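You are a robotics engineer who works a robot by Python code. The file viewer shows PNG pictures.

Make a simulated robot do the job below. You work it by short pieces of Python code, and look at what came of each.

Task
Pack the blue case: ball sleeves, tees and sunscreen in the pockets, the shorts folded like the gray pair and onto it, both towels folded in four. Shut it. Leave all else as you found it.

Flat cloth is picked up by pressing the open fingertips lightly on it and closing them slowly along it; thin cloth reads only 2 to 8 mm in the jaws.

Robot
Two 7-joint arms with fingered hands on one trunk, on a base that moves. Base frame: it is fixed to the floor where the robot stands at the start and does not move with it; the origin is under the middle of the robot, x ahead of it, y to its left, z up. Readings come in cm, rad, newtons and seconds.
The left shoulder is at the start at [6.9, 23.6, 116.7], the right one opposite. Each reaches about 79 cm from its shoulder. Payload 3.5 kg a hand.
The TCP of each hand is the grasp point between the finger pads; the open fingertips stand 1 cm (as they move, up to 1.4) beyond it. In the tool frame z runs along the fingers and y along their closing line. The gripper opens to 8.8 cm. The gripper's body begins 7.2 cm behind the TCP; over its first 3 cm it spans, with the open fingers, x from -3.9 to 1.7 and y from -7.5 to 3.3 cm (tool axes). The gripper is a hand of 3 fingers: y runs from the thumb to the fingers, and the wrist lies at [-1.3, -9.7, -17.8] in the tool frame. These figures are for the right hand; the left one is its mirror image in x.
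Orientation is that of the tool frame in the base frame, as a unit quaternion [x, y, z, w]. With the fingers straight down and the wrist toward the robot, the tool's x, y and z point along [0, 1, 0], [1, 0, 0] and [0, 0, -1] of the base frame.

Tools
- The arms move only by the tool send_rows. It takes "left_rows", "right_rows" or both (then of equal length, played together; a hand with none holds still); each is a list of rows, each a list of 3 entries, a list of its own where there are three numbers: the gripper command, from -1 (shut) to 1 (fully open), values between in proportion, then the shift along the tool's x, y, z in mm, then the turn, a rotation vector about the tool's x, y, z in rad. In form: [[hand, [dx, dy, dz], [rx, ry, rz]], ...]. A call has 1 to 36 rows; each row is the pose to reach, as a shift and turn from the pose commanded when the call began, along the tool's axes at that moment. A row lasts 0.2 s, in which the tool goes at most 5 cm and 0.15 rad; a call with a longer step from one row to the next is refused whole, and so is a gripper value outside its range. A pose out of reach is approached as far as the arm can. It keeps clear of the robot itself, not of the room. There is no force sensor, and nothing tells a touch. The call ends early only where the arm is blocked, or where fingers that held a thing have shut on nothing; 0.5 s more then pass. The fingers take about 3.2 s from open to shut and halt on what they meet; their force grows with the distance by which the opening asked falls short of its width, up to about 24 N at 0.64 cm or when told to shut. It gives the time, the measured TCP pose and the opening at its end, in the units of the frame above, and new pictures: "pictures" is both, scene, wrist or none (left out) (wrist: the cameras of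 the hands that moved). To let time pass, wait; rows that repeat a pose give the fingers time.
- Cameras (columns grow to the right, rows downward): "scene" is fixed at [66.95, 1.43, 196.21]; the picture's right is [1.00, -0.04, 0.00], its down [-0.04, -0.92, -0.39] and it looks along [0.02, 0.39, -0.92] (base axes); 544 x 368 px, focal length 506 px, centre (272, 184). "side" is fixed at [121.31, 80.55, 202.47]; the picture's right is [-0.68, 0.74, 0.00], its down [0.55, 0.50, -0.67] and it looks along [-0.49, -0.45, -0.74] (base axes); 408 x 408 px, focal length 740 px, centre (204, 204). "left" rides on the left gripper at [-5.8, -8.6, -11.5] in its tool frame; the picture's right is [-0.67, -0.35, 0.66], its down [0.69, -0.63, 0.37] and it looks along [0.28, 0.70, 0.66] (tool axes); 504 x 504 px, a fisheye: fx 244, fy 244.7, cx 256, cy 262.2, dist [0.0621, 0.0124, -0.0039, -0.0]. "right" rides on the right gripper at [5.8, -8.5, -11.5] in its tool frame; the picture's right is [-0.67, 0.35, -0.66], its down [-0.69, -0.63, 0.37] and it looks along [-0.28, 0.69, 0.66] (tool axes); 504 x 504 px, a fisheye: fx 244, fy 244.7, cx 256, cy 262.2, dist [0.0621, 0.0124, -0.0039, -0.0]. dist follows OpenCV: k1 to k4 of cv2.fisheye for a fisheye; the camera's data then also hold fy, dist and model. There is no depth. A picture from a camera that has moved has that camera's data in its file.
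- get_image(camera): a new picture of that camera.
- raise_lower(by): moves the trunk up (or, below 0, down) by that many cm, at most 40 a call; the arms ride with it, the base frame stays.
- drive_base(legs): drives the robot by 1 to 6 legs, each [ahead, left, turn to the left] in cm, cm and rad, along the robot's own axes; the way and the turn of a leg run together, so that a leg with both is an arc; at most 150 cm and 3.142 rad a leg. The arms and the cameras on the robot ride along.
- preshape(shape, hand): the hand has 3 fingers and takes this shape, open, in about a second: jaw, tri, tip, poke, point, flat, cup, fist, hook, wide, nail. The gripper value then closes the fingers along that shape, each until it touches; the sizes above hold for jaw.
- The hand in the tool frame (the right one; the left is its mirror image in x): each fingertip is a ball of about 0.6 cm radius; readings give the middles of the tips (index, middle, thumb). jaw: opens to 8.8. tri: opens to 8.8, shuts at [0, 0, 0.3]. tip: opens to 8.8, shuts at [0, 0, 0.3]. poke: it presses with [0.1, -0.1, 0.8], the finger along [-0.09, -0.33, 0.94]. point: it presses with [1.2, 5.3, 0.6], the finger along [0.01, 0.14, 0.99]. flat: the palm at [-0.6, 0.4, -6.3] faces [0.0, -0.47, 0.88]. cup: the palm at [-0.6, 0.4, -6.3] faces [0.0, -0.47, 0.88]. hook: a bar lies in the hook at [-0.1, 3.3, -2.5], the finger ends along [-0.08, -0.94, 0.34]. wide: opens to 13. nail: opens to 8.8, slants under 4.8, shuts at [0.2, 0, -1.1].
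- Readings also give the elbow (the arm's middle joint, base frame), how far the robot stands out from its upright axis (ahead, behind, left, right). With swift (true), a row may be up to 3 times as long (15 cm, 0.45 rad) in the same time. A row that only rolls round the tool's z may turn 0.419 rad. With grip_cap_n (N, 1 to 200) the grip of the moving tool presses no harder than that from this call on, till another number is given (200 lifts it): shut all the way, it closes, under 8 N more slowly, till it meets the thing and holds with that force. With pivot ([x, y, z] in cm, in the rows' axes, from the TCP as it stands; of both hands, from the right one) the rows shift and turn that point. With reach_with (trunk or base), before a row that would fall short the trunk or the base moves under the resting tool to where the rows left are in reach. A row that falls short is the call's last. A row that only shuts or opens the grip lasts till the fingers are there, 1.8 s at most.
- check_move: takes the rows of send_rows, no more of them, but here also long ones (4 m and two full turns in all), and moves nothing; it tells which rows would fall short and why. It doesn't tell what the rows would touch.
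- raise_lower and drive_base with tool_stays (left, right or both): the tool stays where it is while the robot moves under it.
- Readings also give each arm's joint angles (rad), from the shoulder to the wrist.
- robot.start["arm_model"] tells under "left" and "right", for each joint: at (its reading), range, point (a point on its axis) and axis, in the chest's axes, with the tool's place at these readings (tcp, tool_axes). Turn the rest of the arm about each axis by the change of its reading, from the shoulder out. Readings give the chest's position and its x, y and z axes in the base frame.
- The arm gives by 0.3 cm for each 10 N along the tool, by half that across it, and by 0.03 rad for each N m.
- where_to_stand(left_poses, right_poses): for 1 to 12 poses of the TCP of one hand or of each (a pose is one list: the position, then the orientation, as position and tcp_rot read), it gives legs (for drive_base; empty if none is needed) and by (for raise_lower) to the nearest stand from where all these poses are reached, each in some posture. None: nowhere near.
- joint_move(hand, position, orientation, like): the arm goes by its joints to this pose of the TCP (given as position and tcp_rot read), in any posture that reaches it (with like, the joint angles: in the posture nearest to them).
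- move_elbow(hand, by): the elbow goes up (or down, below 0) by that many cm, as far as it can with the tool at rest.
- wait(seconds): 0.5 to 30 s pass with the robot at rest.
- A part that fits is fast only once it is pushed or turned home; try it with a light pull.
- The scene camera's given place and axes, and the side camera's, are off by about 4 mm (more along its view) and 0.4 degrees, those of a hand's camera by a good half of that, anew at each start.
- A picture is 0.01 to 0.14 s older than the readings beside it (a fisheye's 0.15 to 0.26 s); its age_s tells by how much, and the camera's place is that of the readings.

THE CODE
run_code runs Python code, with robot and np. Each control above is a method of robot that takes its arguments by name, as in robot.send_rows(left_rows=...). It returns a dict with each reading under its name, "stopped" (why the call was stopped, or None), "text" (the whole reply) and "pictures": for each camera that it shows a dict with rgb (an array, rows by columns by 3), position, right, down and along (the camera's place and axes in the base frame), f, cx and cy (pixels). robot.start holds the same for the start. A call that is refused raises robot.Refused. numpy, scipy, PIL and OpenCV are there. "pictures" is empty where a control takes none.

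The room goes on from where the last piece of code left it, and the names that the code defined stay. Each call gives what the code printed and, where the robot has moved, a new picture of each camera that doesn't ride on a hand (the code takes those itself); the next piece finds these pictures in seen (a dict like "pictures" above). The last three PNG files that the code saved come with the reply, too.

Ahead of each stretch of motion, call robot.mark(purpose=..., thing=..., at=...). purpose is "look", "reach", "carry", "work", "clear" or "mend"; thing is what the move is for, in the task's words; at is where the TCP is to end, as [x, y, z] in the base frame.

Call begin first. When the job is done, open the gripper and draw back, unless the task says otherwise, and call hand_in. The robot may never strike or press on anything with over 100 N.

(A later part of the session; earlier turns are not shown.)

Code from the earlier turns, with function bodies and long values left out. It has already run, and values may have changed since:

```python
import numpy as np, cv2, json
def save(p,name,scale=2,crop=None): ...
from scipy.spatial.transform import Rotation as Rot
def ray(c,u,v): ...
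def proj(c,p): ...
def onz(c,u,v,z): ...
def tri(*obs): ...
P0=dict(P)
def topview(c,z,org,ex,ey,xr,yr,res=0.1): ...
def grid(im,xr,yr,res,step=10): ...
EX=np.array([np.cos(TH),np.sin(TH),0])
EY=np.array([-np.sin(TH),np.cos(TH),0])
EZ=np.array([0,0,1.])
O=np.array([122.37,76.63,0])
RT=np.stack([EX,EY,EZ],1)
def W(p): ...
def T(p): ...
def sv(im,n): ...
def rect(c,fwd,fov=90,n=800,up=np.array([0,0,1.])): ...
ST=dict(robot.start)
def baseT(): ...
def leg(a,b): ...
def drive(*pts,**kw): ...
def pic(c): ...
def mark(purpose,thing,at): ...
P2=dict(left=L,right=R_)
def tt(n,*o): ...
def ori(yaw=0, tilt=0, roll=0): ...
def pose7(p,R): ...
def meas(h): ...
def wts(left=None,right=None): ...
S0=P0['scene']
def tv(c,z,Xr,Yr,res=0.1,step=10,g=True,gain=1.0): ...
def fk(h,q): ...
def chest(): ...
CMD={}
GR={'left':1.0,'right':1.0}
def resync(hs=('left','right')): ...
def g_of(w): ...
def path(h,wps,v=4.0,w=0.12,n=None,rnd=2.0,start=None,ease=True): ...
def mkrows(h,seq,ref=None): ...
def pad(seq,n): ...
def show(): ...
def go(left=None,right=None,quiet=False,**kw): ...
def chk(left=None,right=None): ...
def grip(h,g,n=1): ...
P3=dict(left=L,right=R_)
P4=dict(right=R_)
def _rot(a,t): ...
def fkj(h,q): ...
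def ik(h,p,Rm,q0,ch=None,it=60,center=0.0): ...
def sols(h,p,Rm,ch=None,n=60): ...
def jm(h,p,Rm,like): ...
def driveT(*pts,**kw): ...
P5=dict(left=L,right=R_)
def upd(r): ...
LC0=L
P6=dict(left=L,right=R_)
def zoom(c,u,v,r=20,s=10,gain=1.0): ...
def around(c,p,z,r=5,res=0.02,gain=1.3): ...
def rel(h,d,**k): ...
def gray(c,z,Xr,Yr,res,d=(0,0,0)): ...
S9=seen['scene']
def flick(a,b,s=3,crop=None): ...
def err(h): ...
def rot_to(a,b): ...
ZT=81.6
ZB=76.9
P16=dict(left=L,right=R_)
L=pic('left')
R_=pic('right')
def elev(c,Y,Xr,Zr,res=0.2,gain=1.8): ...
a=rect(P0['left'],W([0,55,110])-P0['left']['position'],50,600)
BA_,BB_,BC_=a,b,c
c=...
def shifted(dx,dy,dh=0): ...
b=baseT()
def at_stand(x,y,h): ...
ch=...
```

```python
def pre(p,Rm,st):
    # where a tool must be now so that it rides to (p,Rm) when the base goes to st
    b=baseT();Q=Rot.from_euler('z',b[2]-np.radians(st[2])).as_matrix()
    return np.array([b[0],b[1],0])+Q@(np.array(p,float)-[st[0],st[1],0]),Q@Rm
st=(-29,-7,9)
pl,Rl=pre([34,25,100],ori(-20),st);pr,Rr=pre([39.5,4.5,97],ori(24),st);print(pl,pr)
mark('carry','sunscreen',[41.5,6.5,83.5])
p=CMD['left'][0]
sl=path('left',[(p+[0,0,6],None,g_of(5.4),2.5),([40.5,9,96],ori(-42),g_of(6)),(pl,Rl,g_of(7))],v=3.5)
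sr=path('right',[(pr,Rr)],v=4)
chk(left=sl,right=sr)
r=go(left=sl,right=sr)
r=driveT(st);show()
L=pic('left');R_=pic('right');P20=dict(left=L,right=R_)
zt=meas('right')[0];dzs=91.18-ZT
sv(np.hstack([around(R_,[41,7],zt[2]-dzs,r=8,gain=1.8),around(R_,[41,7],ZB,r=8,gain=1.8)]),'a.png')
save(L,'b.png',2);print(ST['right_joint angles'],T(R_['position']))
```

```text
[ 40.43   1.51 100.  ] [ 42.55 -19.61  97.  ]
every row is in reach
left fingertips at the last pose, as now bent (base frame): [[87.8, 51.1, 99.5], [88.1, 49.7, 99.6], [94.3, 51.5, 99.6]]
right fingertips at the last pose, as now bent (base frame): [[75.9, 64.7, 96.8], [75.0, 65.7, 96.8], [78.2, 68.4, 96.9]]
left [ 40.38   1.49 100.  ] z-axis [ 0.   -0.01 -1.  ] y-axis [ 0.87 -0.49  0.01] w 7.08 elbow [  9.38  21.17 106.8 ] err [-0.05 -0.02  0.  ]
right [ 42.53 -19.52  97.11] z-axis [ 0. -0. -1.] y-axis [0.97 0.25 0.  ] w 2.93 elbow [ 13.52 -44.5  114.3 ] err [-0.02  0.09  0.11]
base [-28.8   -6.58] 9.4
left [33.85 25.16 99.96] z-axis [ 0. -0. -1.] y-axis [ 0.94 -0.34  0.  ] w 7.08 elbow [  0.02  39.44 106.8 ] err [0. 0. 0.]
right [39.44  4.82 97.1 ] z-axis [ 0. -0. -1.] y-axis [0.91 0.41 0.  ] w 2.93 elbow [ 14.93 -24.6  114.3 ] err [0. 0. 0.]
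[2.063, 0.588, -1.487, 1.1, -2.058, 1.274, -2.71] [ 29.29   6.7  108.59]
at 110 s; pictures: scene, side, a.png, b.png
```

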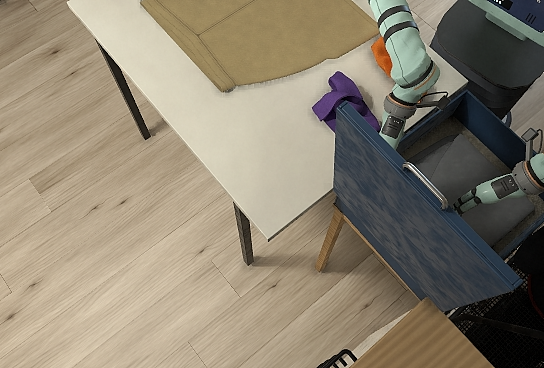

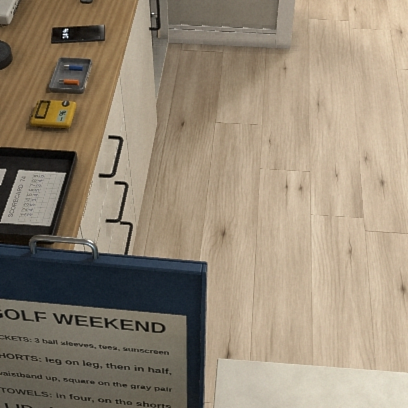

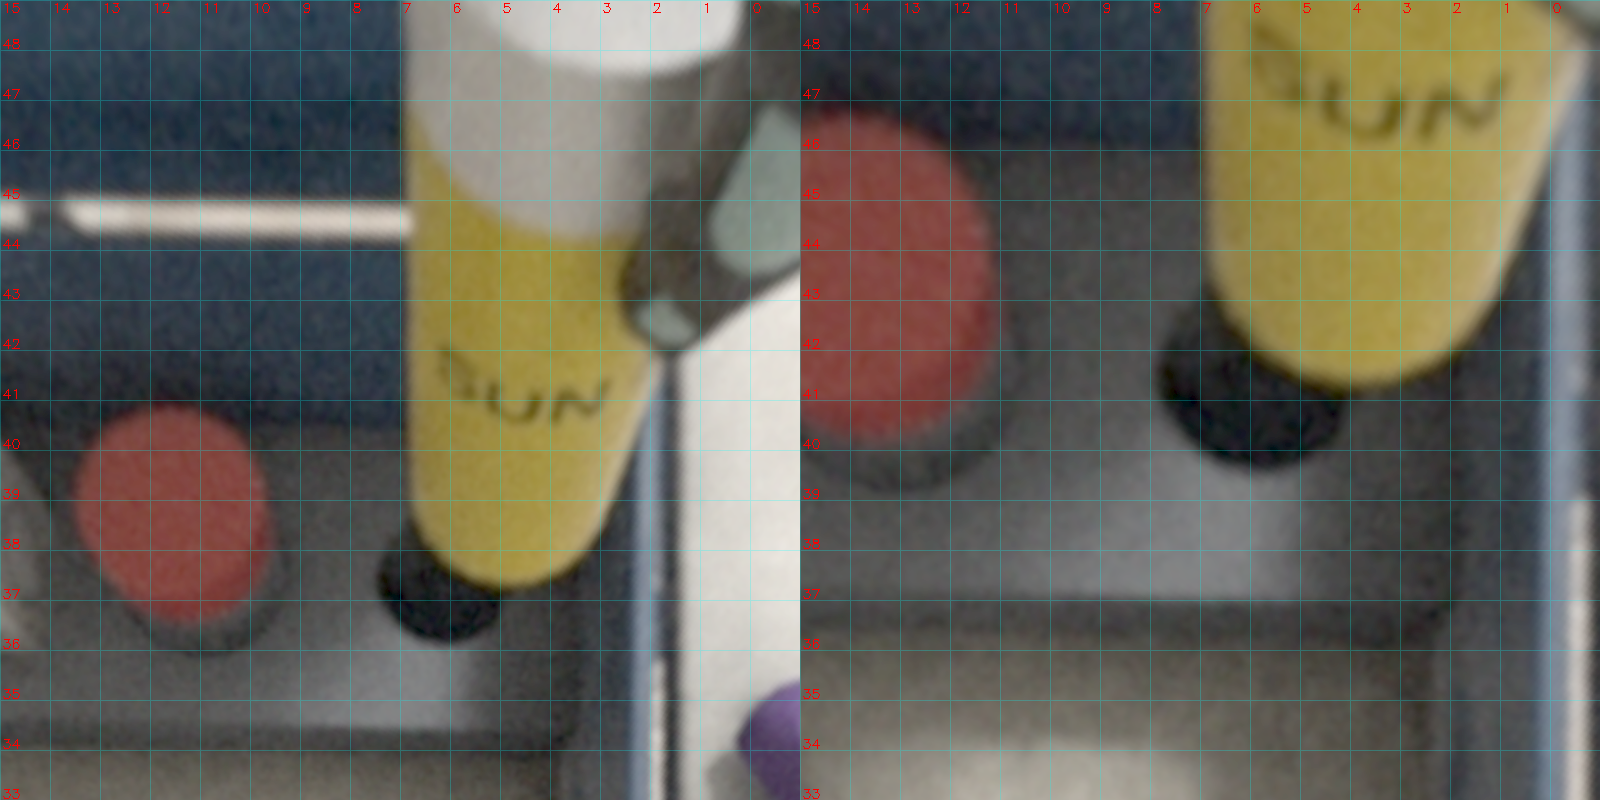

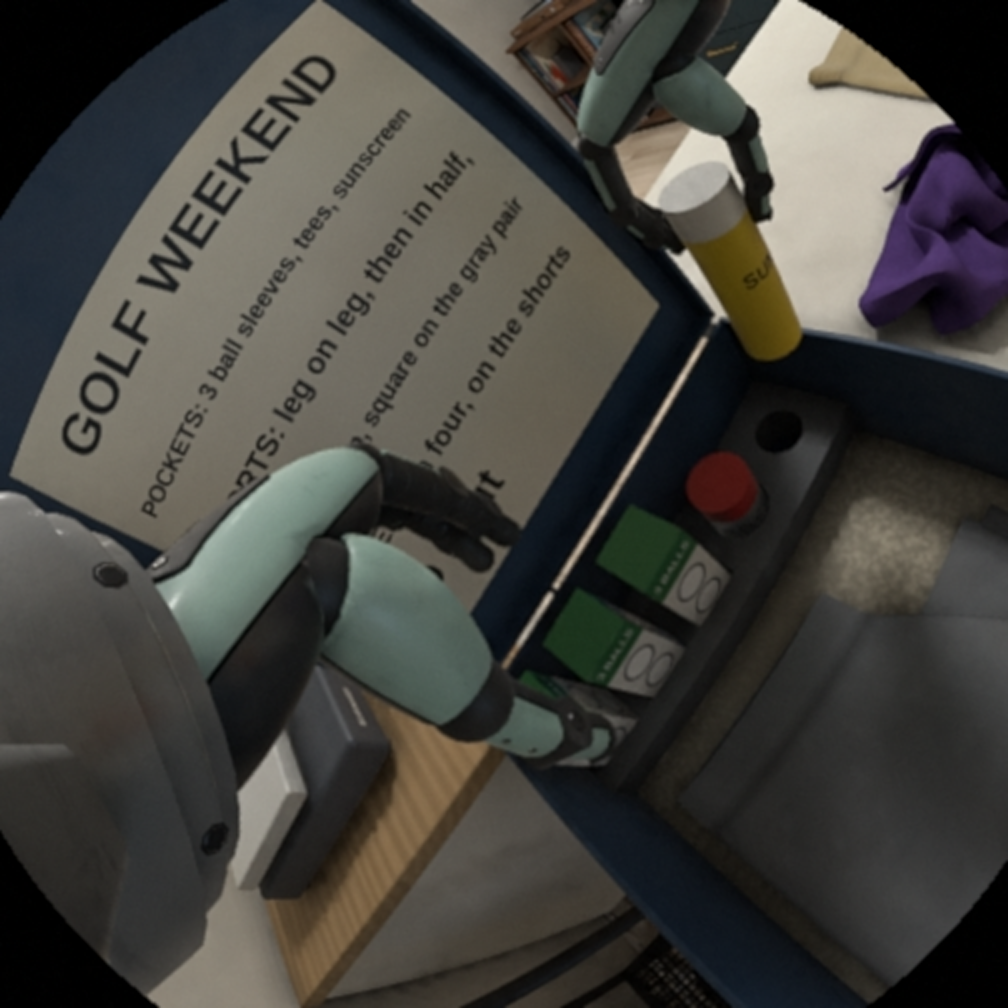

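```python
p=CMD['right'][0]+[2.42,0.97,0]
s=path('right',[(p+[0,0,-4],),([p[0],p[1],87.3],None,None,2)],v=2.5);chk(right=s)
r=go(right=s)
L=pic('left');R_=pic('right');P21=dict(left=L,right=R_)
zt=meas('right')[0];print(zt[2]-dzs,T(R_['position']),T(L['position']))
sv(np.hstack([around(R_,[41.5,6],ZB,r=4,res=0.01,gain=2),around(L,[41.5,6],ZB,r=4,res=0.01,gain=2)]),'a.png')
```

```text
every row is in reach
right fingertips at the last pose, as now bent (base frame): [[92.1, 44.8, 87.0], [91.0, 45.7, 87.0], [93.8, 48.9, 87.1]]
left [33.84 25.18 99.97] z-axis [ 0.   -0.01 -1.  ] y-axis [ 0.94 -0.34  0.01] w 7.08 elbow [  0.02  39.44 106.8 ] err [-0.    0.03  0.01]
right [41.91  5.86 87.24] z-axis [ 0. -0. -1.] y-axis [0.91 0.41 0.  ] w 2.93 elbow [ 15.59 -22.09 108.3 ] err [ 0.06  0.08 -0.06]
77.65999999999998 [31.76  7.76 98.74] [ 23.76  22.59 111.5 ]
at 112 s; pictures: scene, side, a.png
```

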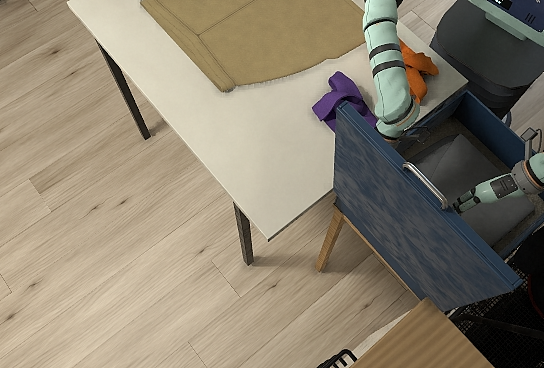

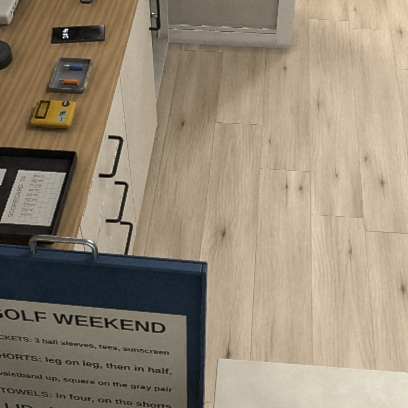

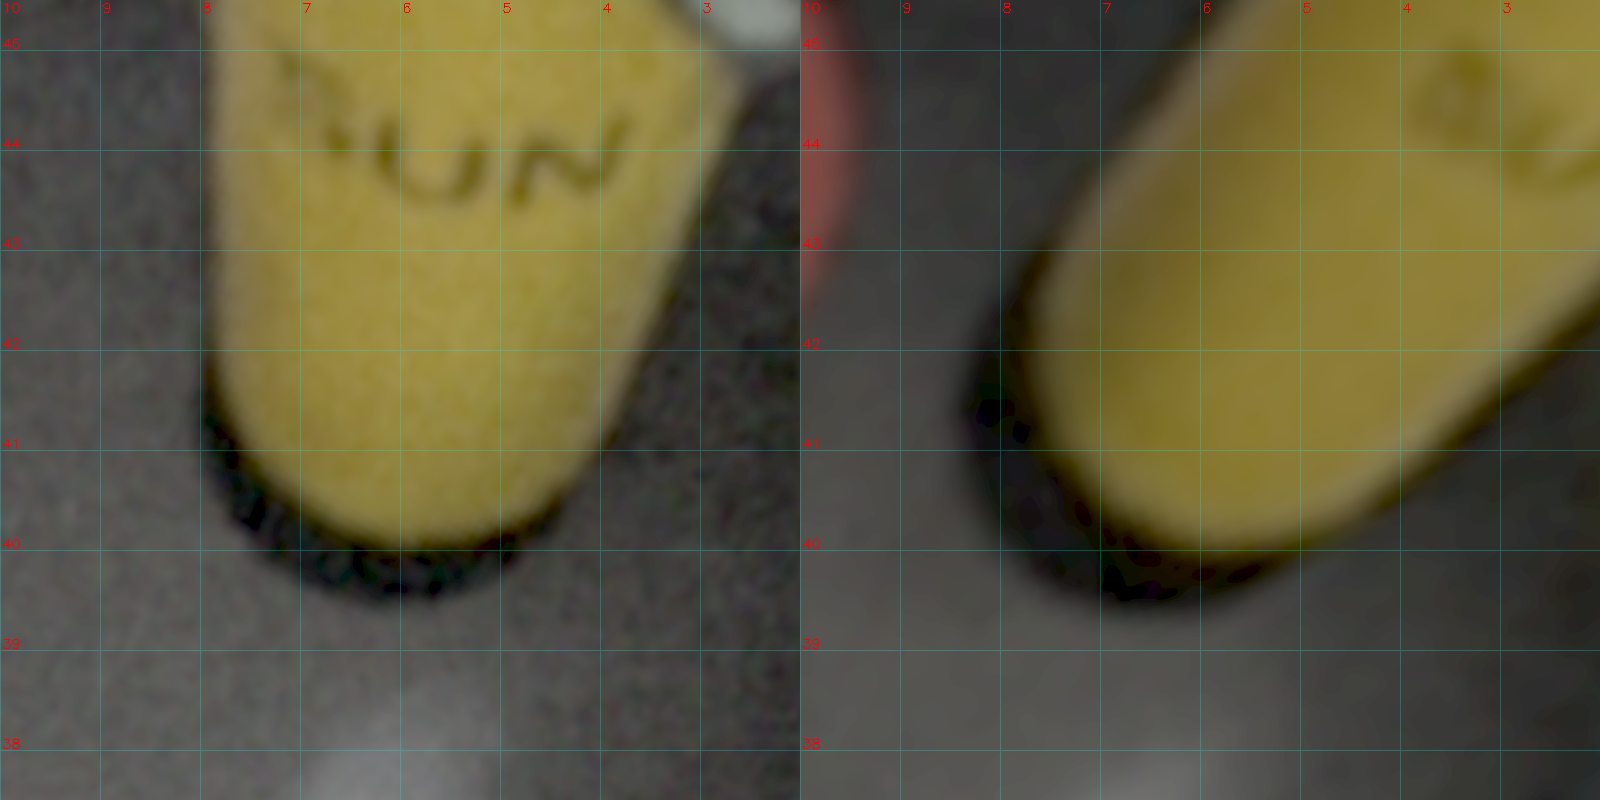

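```python
r=go(right=rel('right',[0,0.04,-0.85],v=0.5))
L=pic('left');R_=pic('right');P22=dict(left=L,right=R_)
sv(np.hstack([around(R_,[41.5,6],ZB,r=4,res=0.01,gain=2),around(L,[41.5,6],ZB,r=4,res=0.01,gain=2)]),'a.png')
```

```text
left [33.84 25.18 99.96] z-axis [ 0.   -0.01 -1.  ] y-axis [ 0.94 -0.34  0.01] w 7.08 elbow [  0.02  39.44 106.8 ] err [-0.    0.03  0.  ]
right [41.81  5.86 86.39] z-axis [ 0. -0. -1.] y-axis [0.91 0.41 0.  ] w 2.93 elbow [ 15.67 -22.15 107.9 ] err [-0.04  0.04 -0.06]
at 113 s; pictures: scene, side, a.png
```

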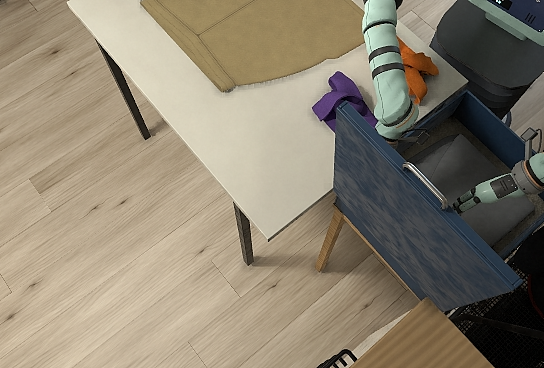

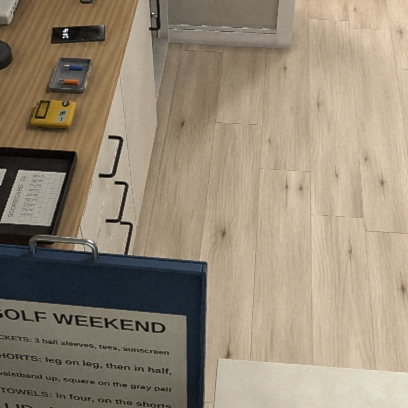

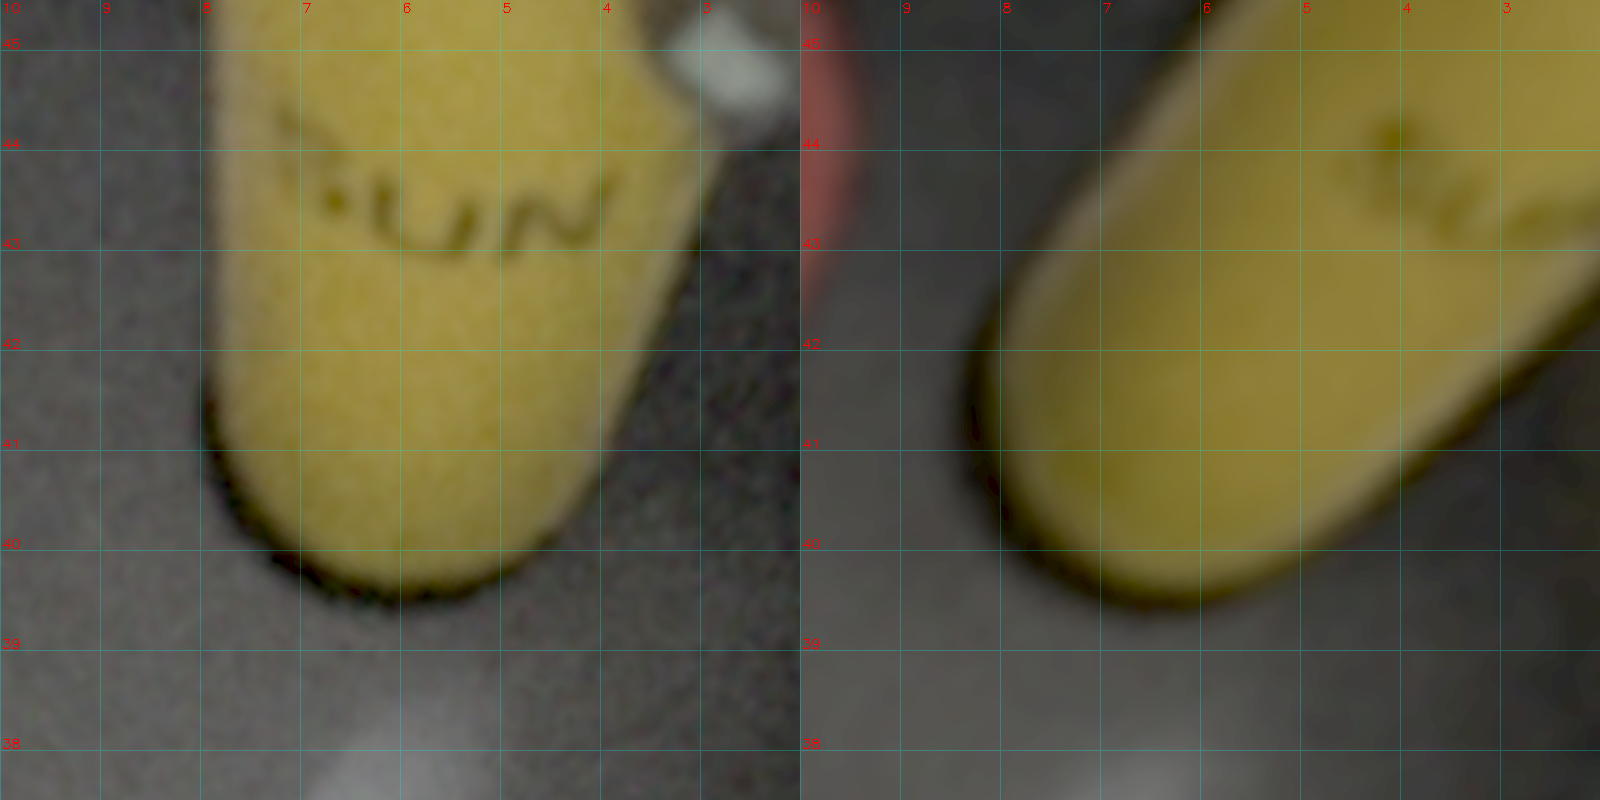

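```python
r=go(right=rel('right',[0.08,0.03,-1.2],v=0.45))
L=pic('left');R_=pic('right')
sv(np.hstack([zoom(R_,200,320,50,8,1.4),zoom(P22['right'],200,320,50,8,1.4)]),'a.png')
```

```text
left [ 33.73  25.2  100.  ] z-axis [ 0.   -0.01 -1.  ] y-axis [ 0.94 -0.34  0.01] w 7.08 elbow [  0.1   39.38 106.8 ] err [-0.12  0.04  0.04]
right [41.83  5.98 85.75] z-axis [ 0. -0. -1.] y-axis [0.91 0.41 0.  ] w 2.97 elbow [ 15.63 -21.87 107.4 ] err [-0.11  0.12  0.5 ]
at 114 s; pictures: scene, side, a.png
```

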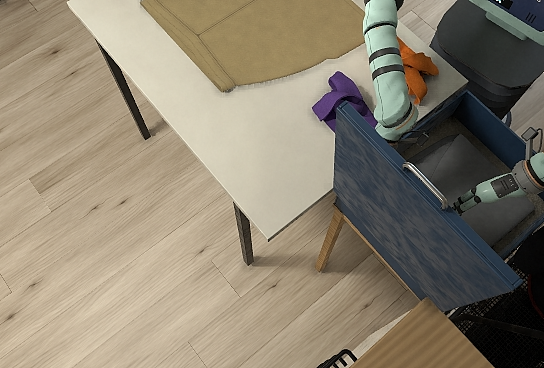

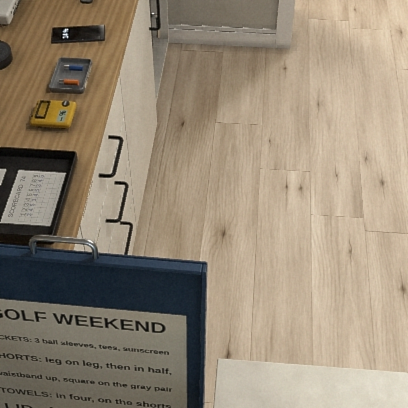

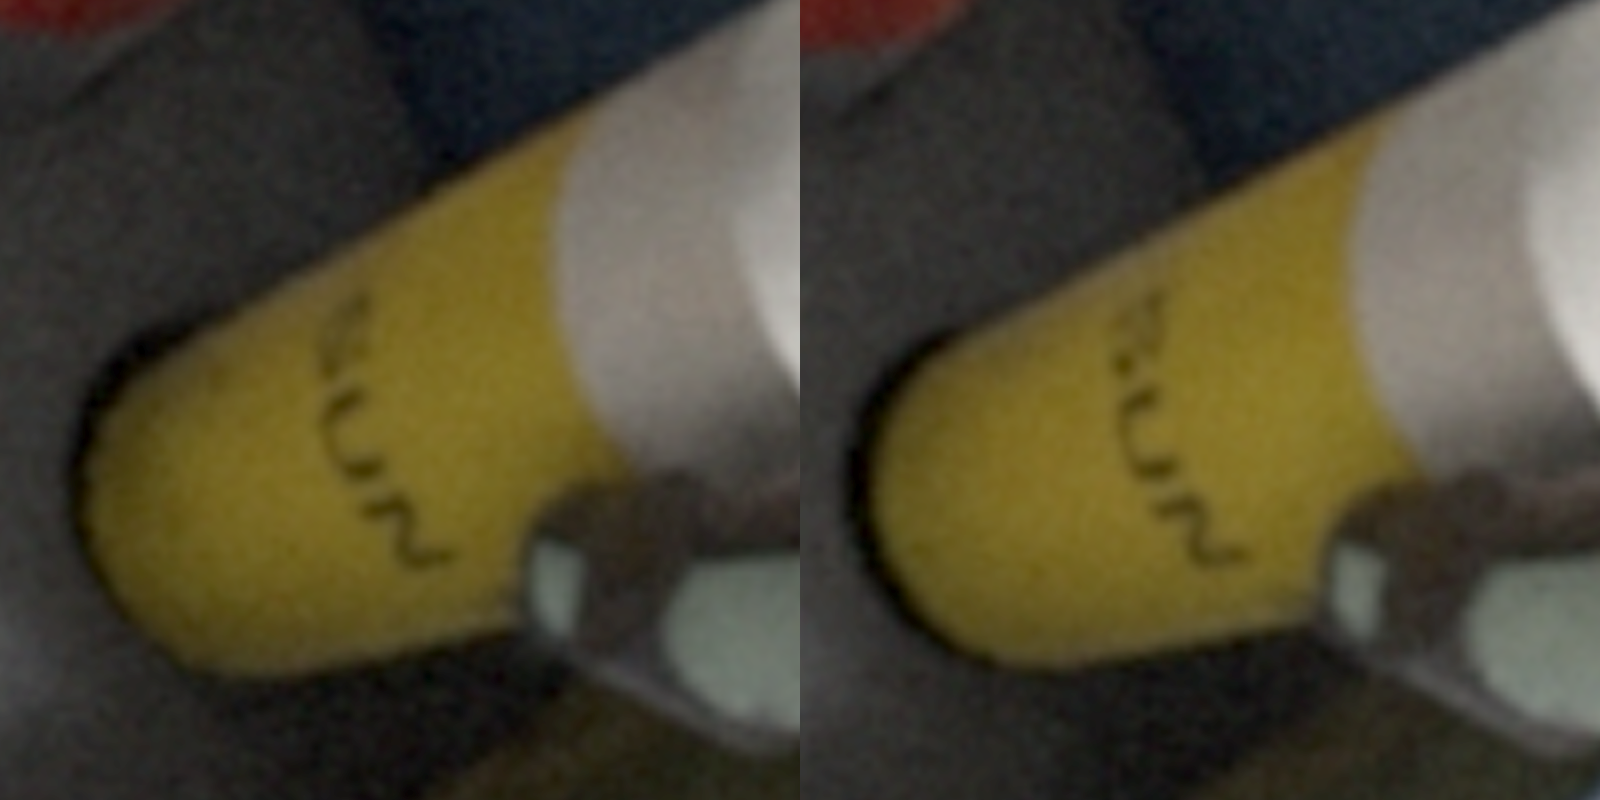

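```python
sv(np.hstack([around(R_,[41.5,6],ZB,r=4,res=0.01,gain=2),around(L,[41.5,6],ZB,r=4,res=0.01,gain=2)]),'a.png')
```

```text
at 114 s; pictures: a.png
```

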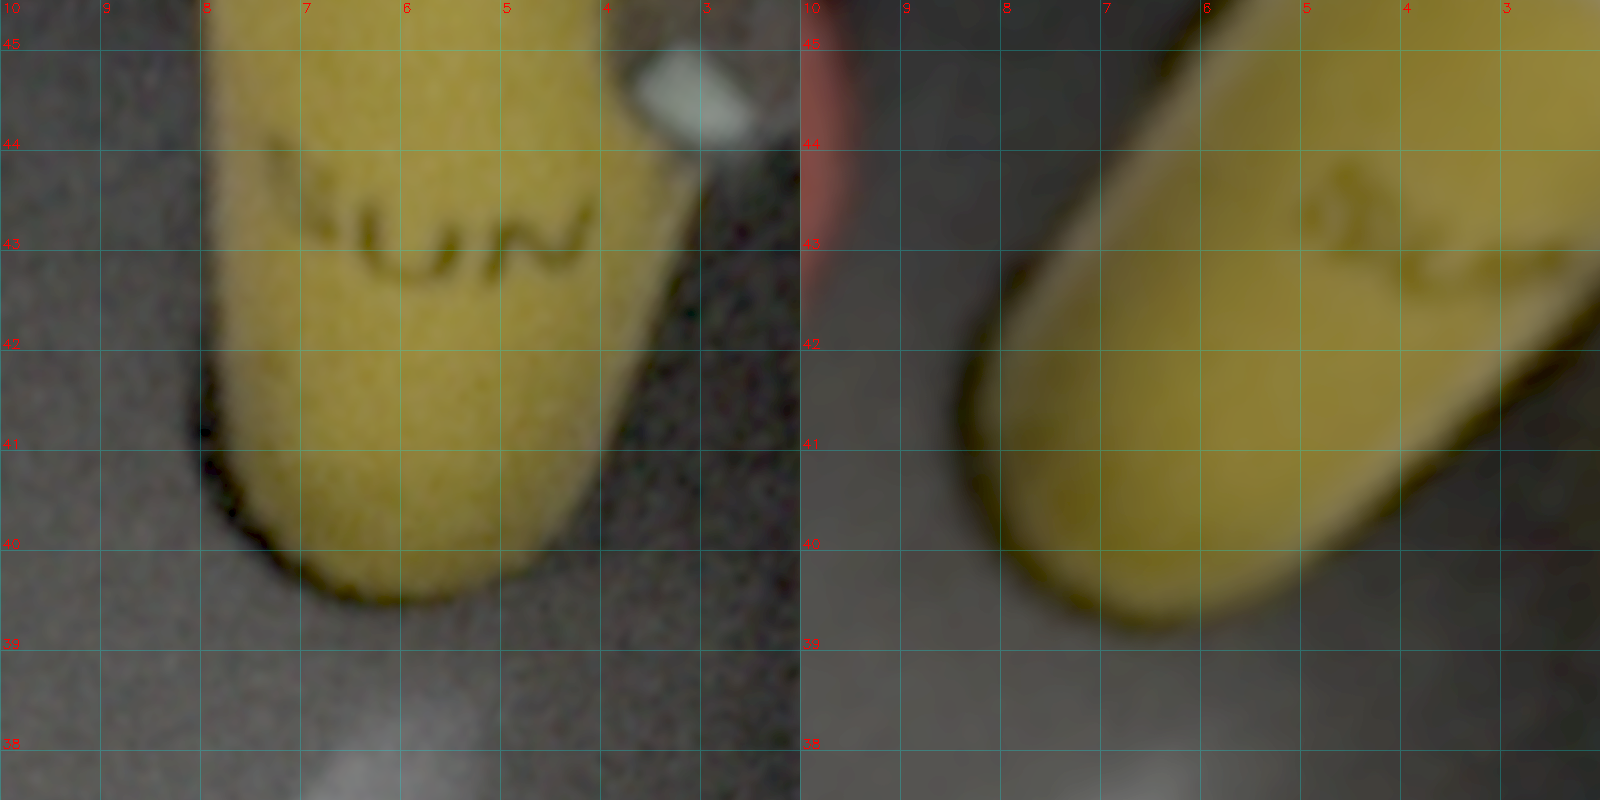

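```python
mark('mend','sunscreen',[42,6.1,83.5])
p=CMD['right'][0];g=GR['right'];Rk=CMD['right'][1]
r=go(right=[(g,p+[0,0.05,0.6],Rk),(g,p+[0.03,0.2,0.85],Rk),(g,p+[0.03,0.2,0.6],Rk),(g,p+[0.03,0.2,0.2],Rk),(g,p+[0.03,0.2,-0.2],Rk)])
L=pic('left');R_=pic('right')
sv(np.hstack([around(R_,[41.5,6],ZB,r=4,res=0.01,gain=2),around(L,[41.5,6],ZB,r=4,res=0.01,gain=2)]),'a.png')
```

```text
left [33.85 25.18 99.96] z-axis [ 0. -0. -1.] y-axis [ 0.94 -0.34  0.  ] w 7.08 elbow [  0.02  39.44 106.8 ] err [0.   0.02 0.  ]
right [41.95  6.14 85.06] z-axis [ 0. -0. -1.] y-axis [0.91 0.41 0.  ] w 2.95 elbow [ 15.59 -21.59 107.1 ] err [-0.02  0.08  0.01]
at 115 s; pictures: scene, side, a.png
```

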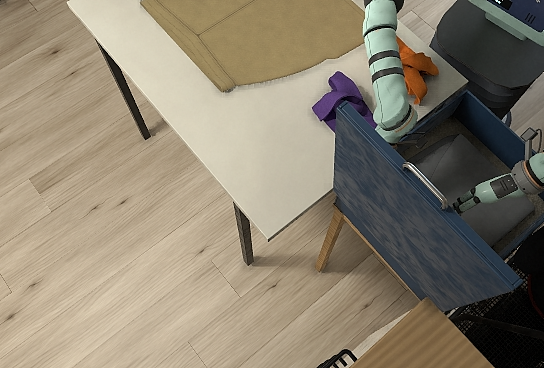

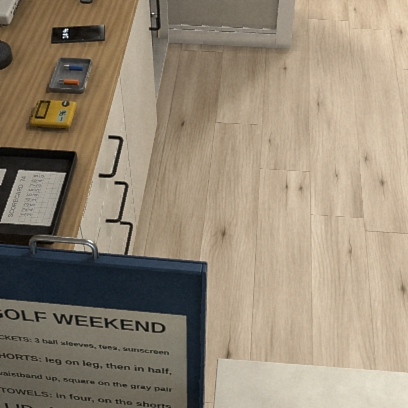

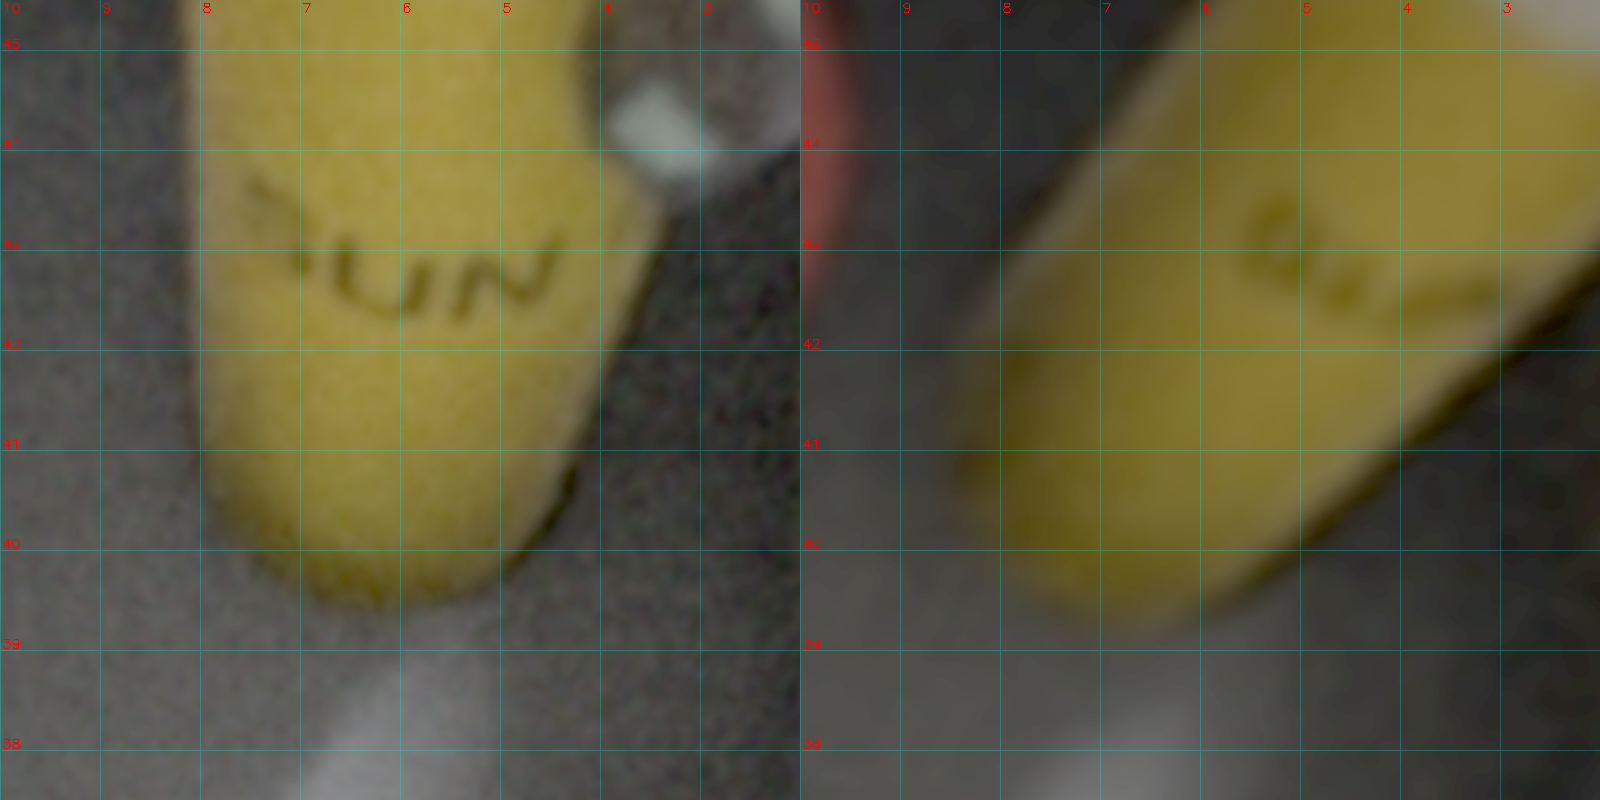

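```python
mark('carry','sunscreen',[42,6.1,83.8])
r=go(right=rel('right',[0,-0.04,-1.2],v=0.7),quiet=True);print(err('right'))
mark('clear','sunscreen',[41,6,92])
r=go(right=grip('right',g_of(4.3),2));print(ST['right_fingertips'])
L=pic('left');R_=pic('right');P23=dict(left=L,right=R_)
sv(zoom(L,350,250,130,4,1.5),'a.png')
sv(np.hstack([tv(c,74.5,(0,40),(-2,40),0.06,5,gain=2.2) for c in(L,P2['left'])]),'b.png')
```

```text
[-0.1   0.1  -0.02]
left [ 33.76  25.17 100.01] z-axis [ 0.   -0.01 -1.  ] y-axis [ 0.94 -0.34  0.01] w 7.08 elbow [  0.1   39.38 106.8 ] err [-0.09  0.02  0.05]
right [41.7   6.14 83.91] z-axis [ 0. -0. -1.] y-axis [0.91 0.41 0.  ] w 4.14 elbow [ 15.59 -21.59 106.4 ] err [-0.27  0.12  0.06]
[[0.47, 2.72, 0.24], [-0.99, 2.34, 0.23], [-0.04, -2.78, 0.35]]
at 118 s; pictures: scene, side, a.png, b.png
```

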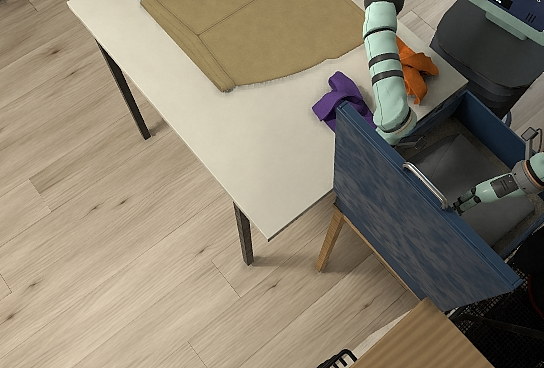

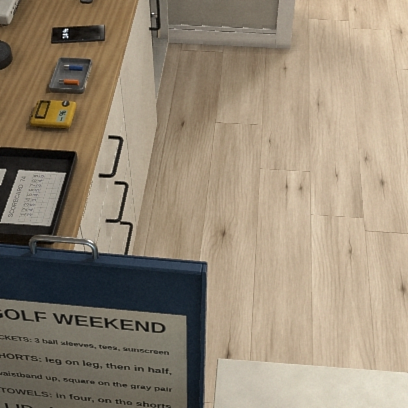

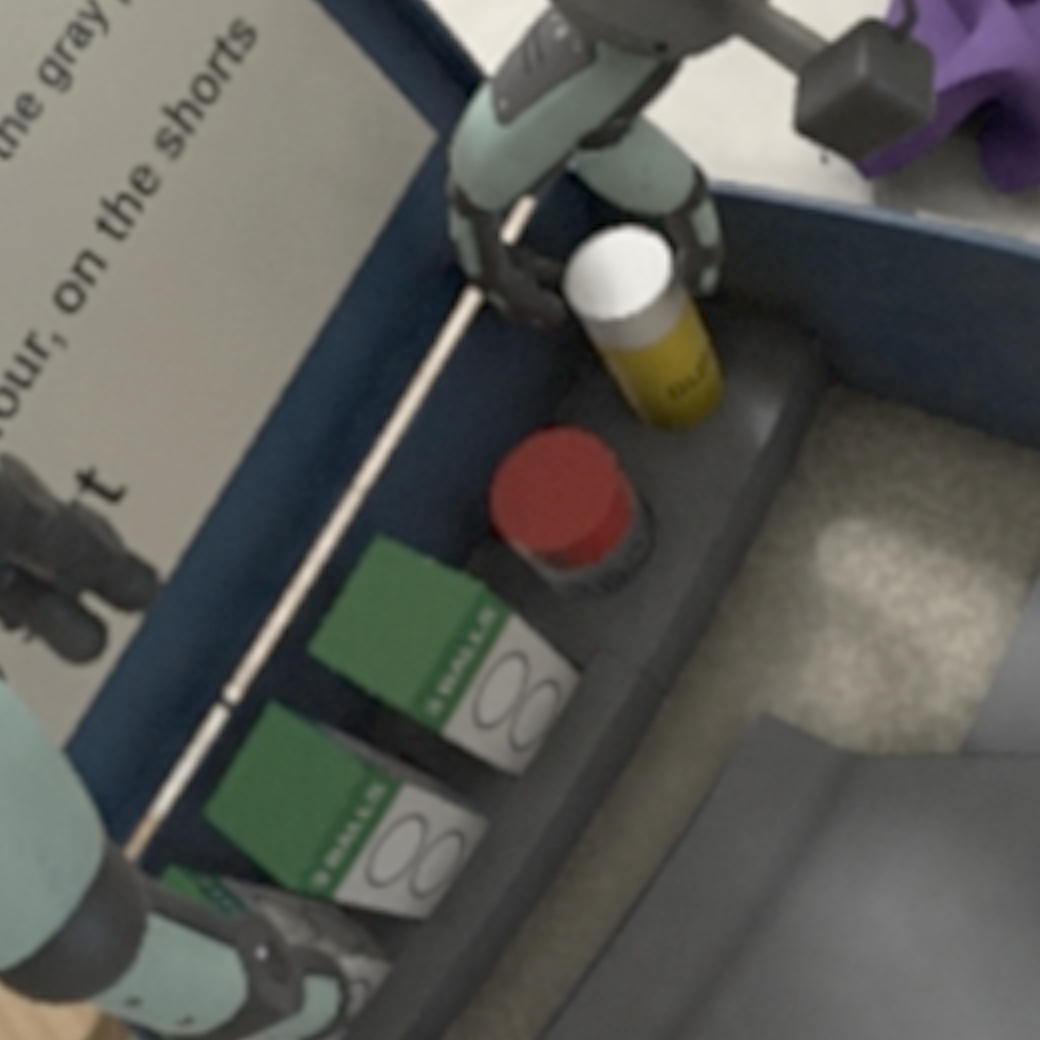

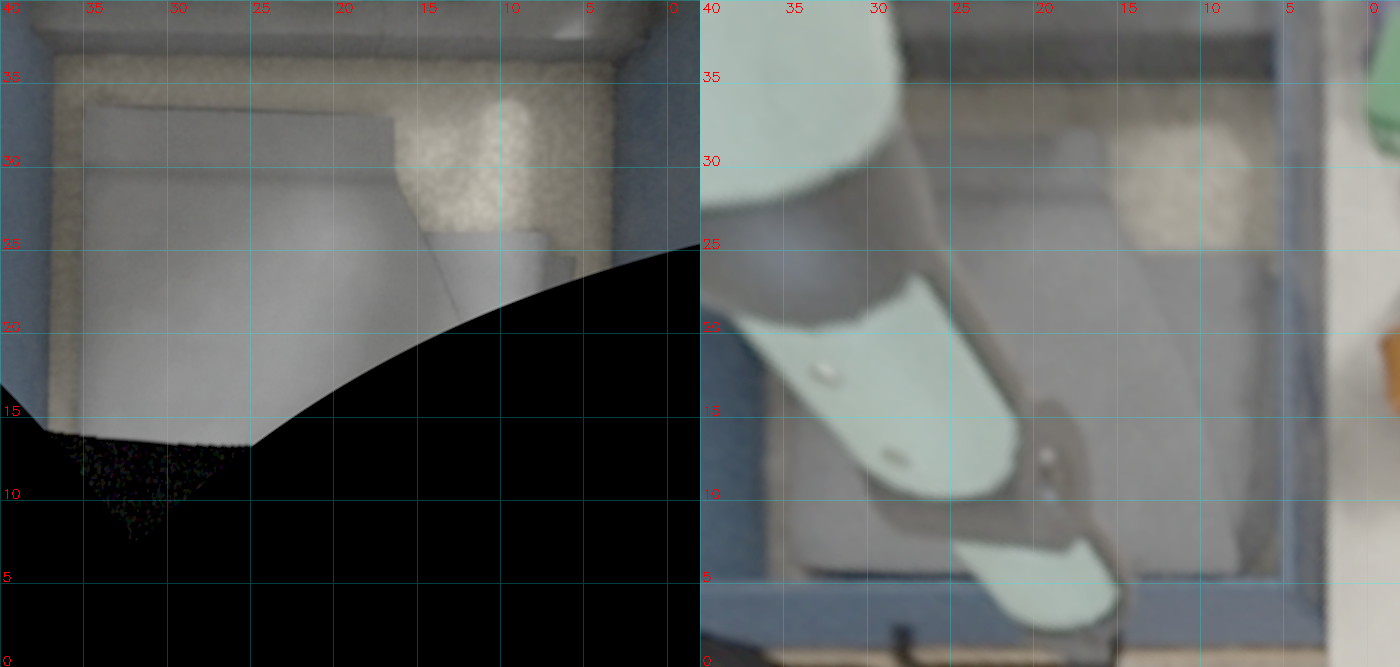

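```python
S23=seen['scene']
sv(np.hstack([tv(c,80,(-50,10),(-40,25),0.11,5,gain=1.8) for c in (S9,S23)]),'a.png')
sv(np.hstack([tv(c,ZT+0.4,(-3,57),(-93,-20),0.085,5) for c in (P3['right'],P5['right'])]),'b.png')
sv(np.hstack([zoom(LC0,290,250,40,10),zoom(P4['right'],130,240,40,10)]),'c.png')
```

```text
at 118 s; pictures: a.png, b.png, c.png
```

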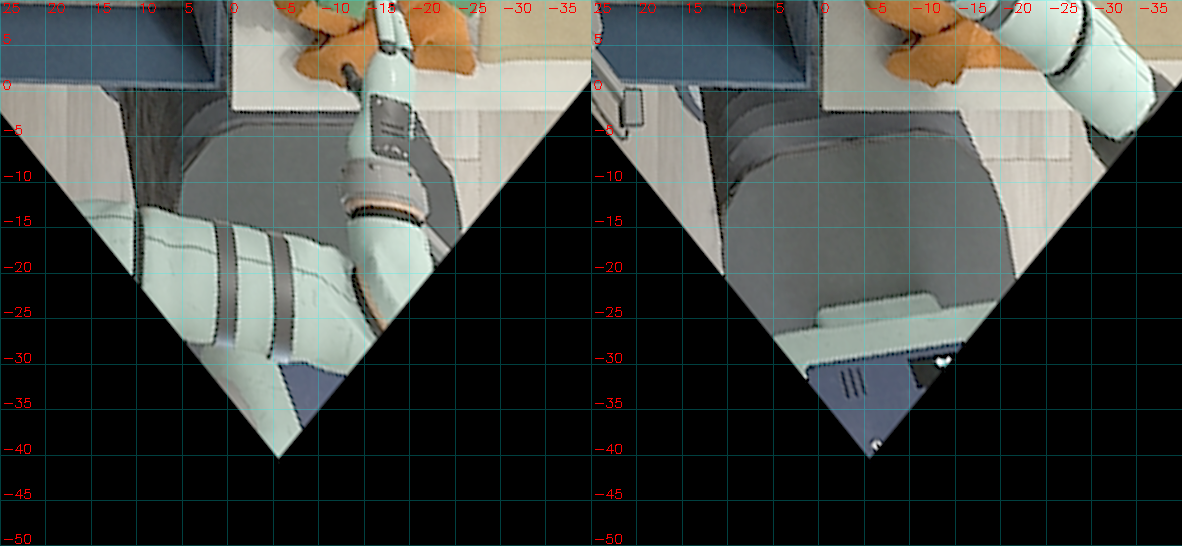

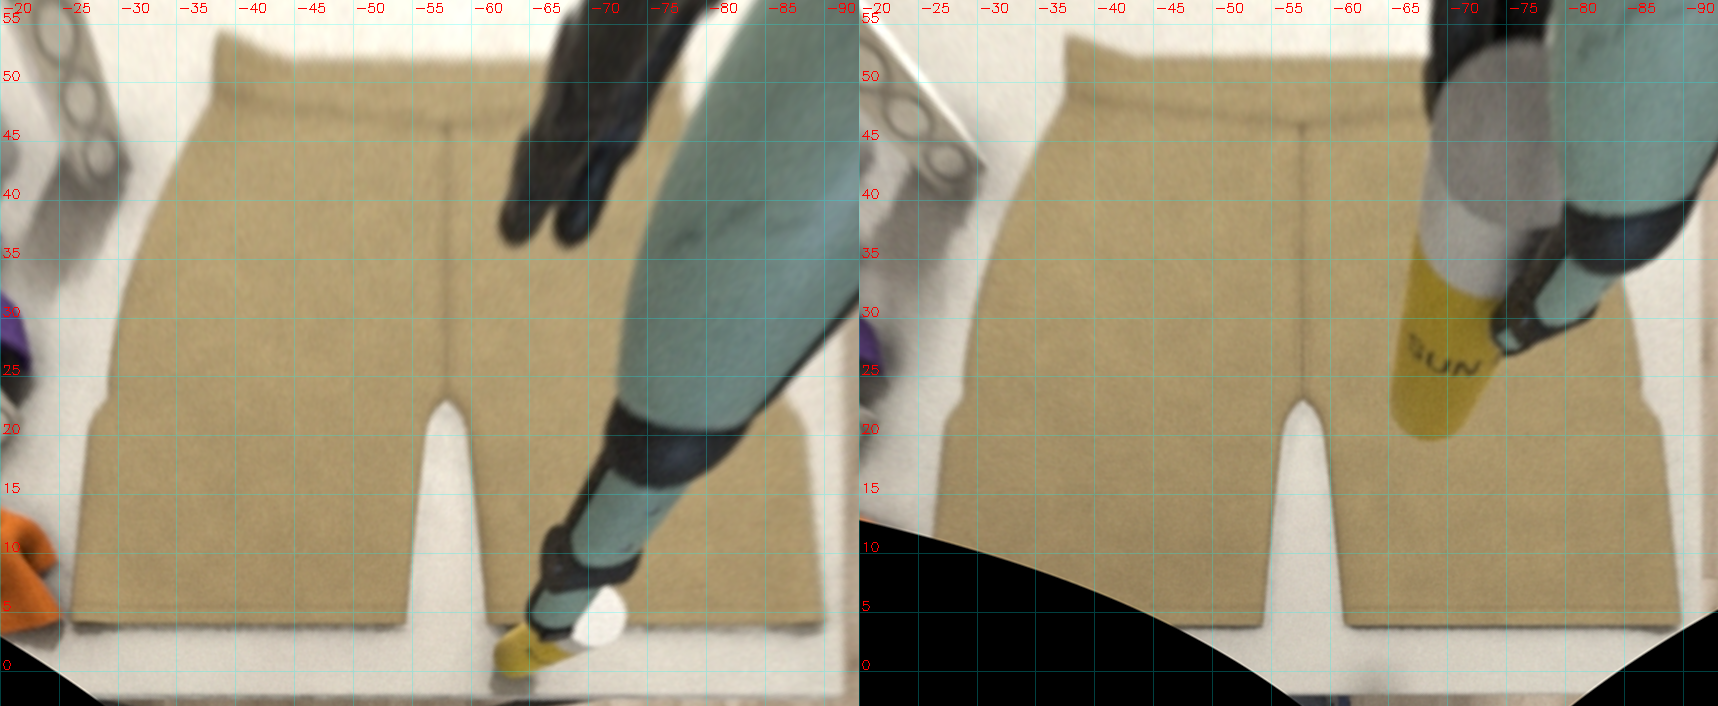

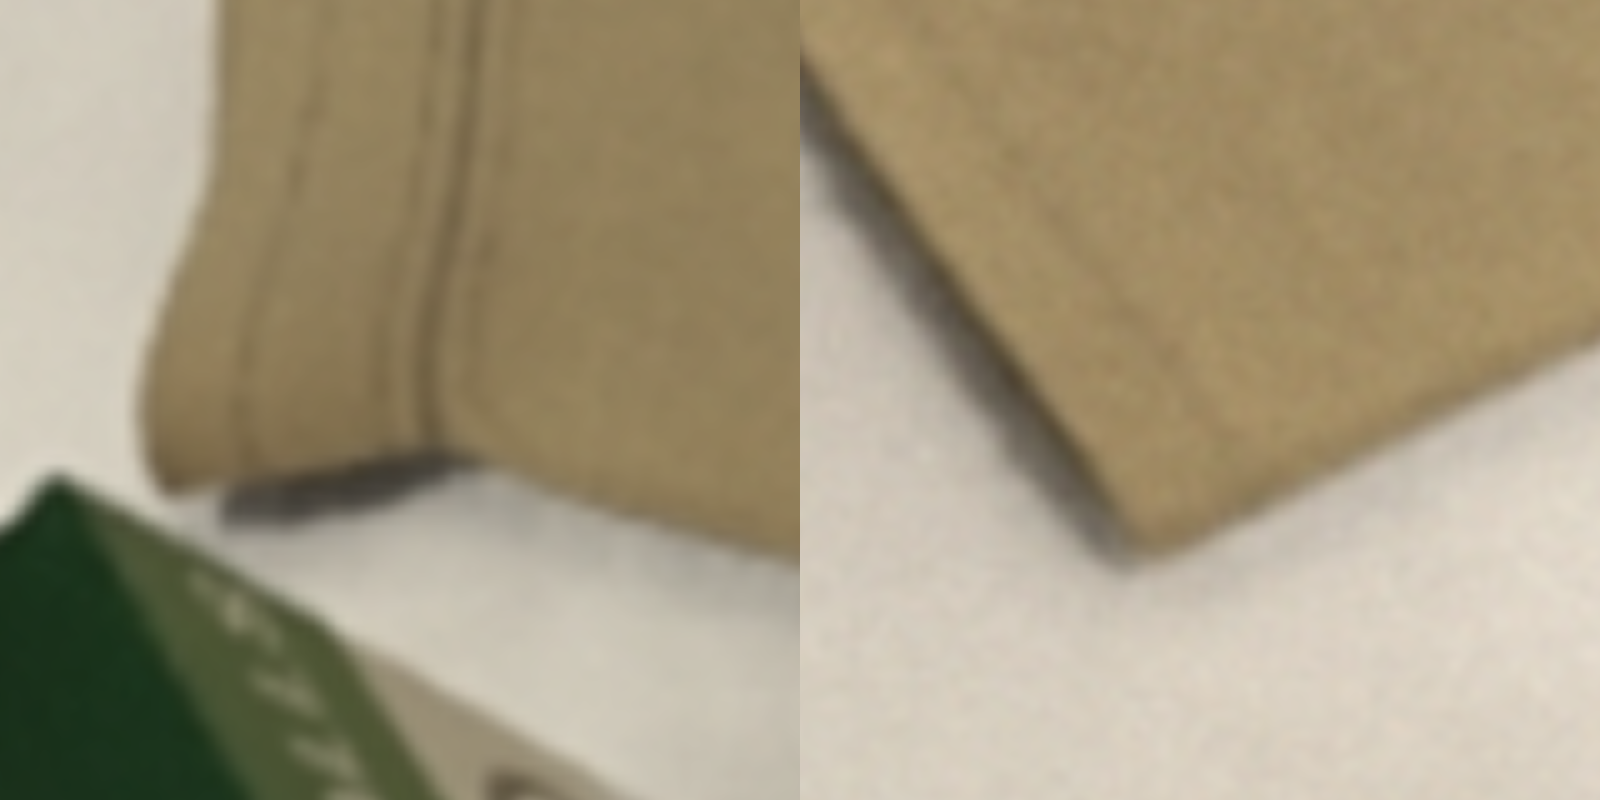

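```python
cams=[P2['right'],P4['right'],P5['right'],P5['left'],LC0,P2['left']]
print([T(c['position']) for c in cams])
sv(np.vstack([np.hstack([tv(c,82.0,(17,29),(-63,-53),0.035,2) for c in cams]),np.hstack([tv(c,82.0,(42,54),(-63,-53),0.035,2) for c in cams])]),'a.png')
sv(np.hstack([tv(c,82.0,(44,56),(-46,-34),0.035,2) for c in (P5['left'],LC0,P16['left'],P2['right'],S0)]),'b.png')
sv(np.hstack([tv(c,82.0,(0,14),(-34,-20),0.035,2) for c in (P6['right'],P2['right'],P2['left'],S0)]),'c.png')
```

```text
[array([ -7.04, -46.85, 131.95]), array([ -7.7 , -59.73, 107.9 ]), array([  5.31, -61.83, 121.41]), array([ 34.22, -25.52, 113.61]), array([ 33.83, -24.19, 104.1 ]), array([-13.42, -15.46, 138.83])]
at 118 s; pictures: a.png, b.png, c.png
```

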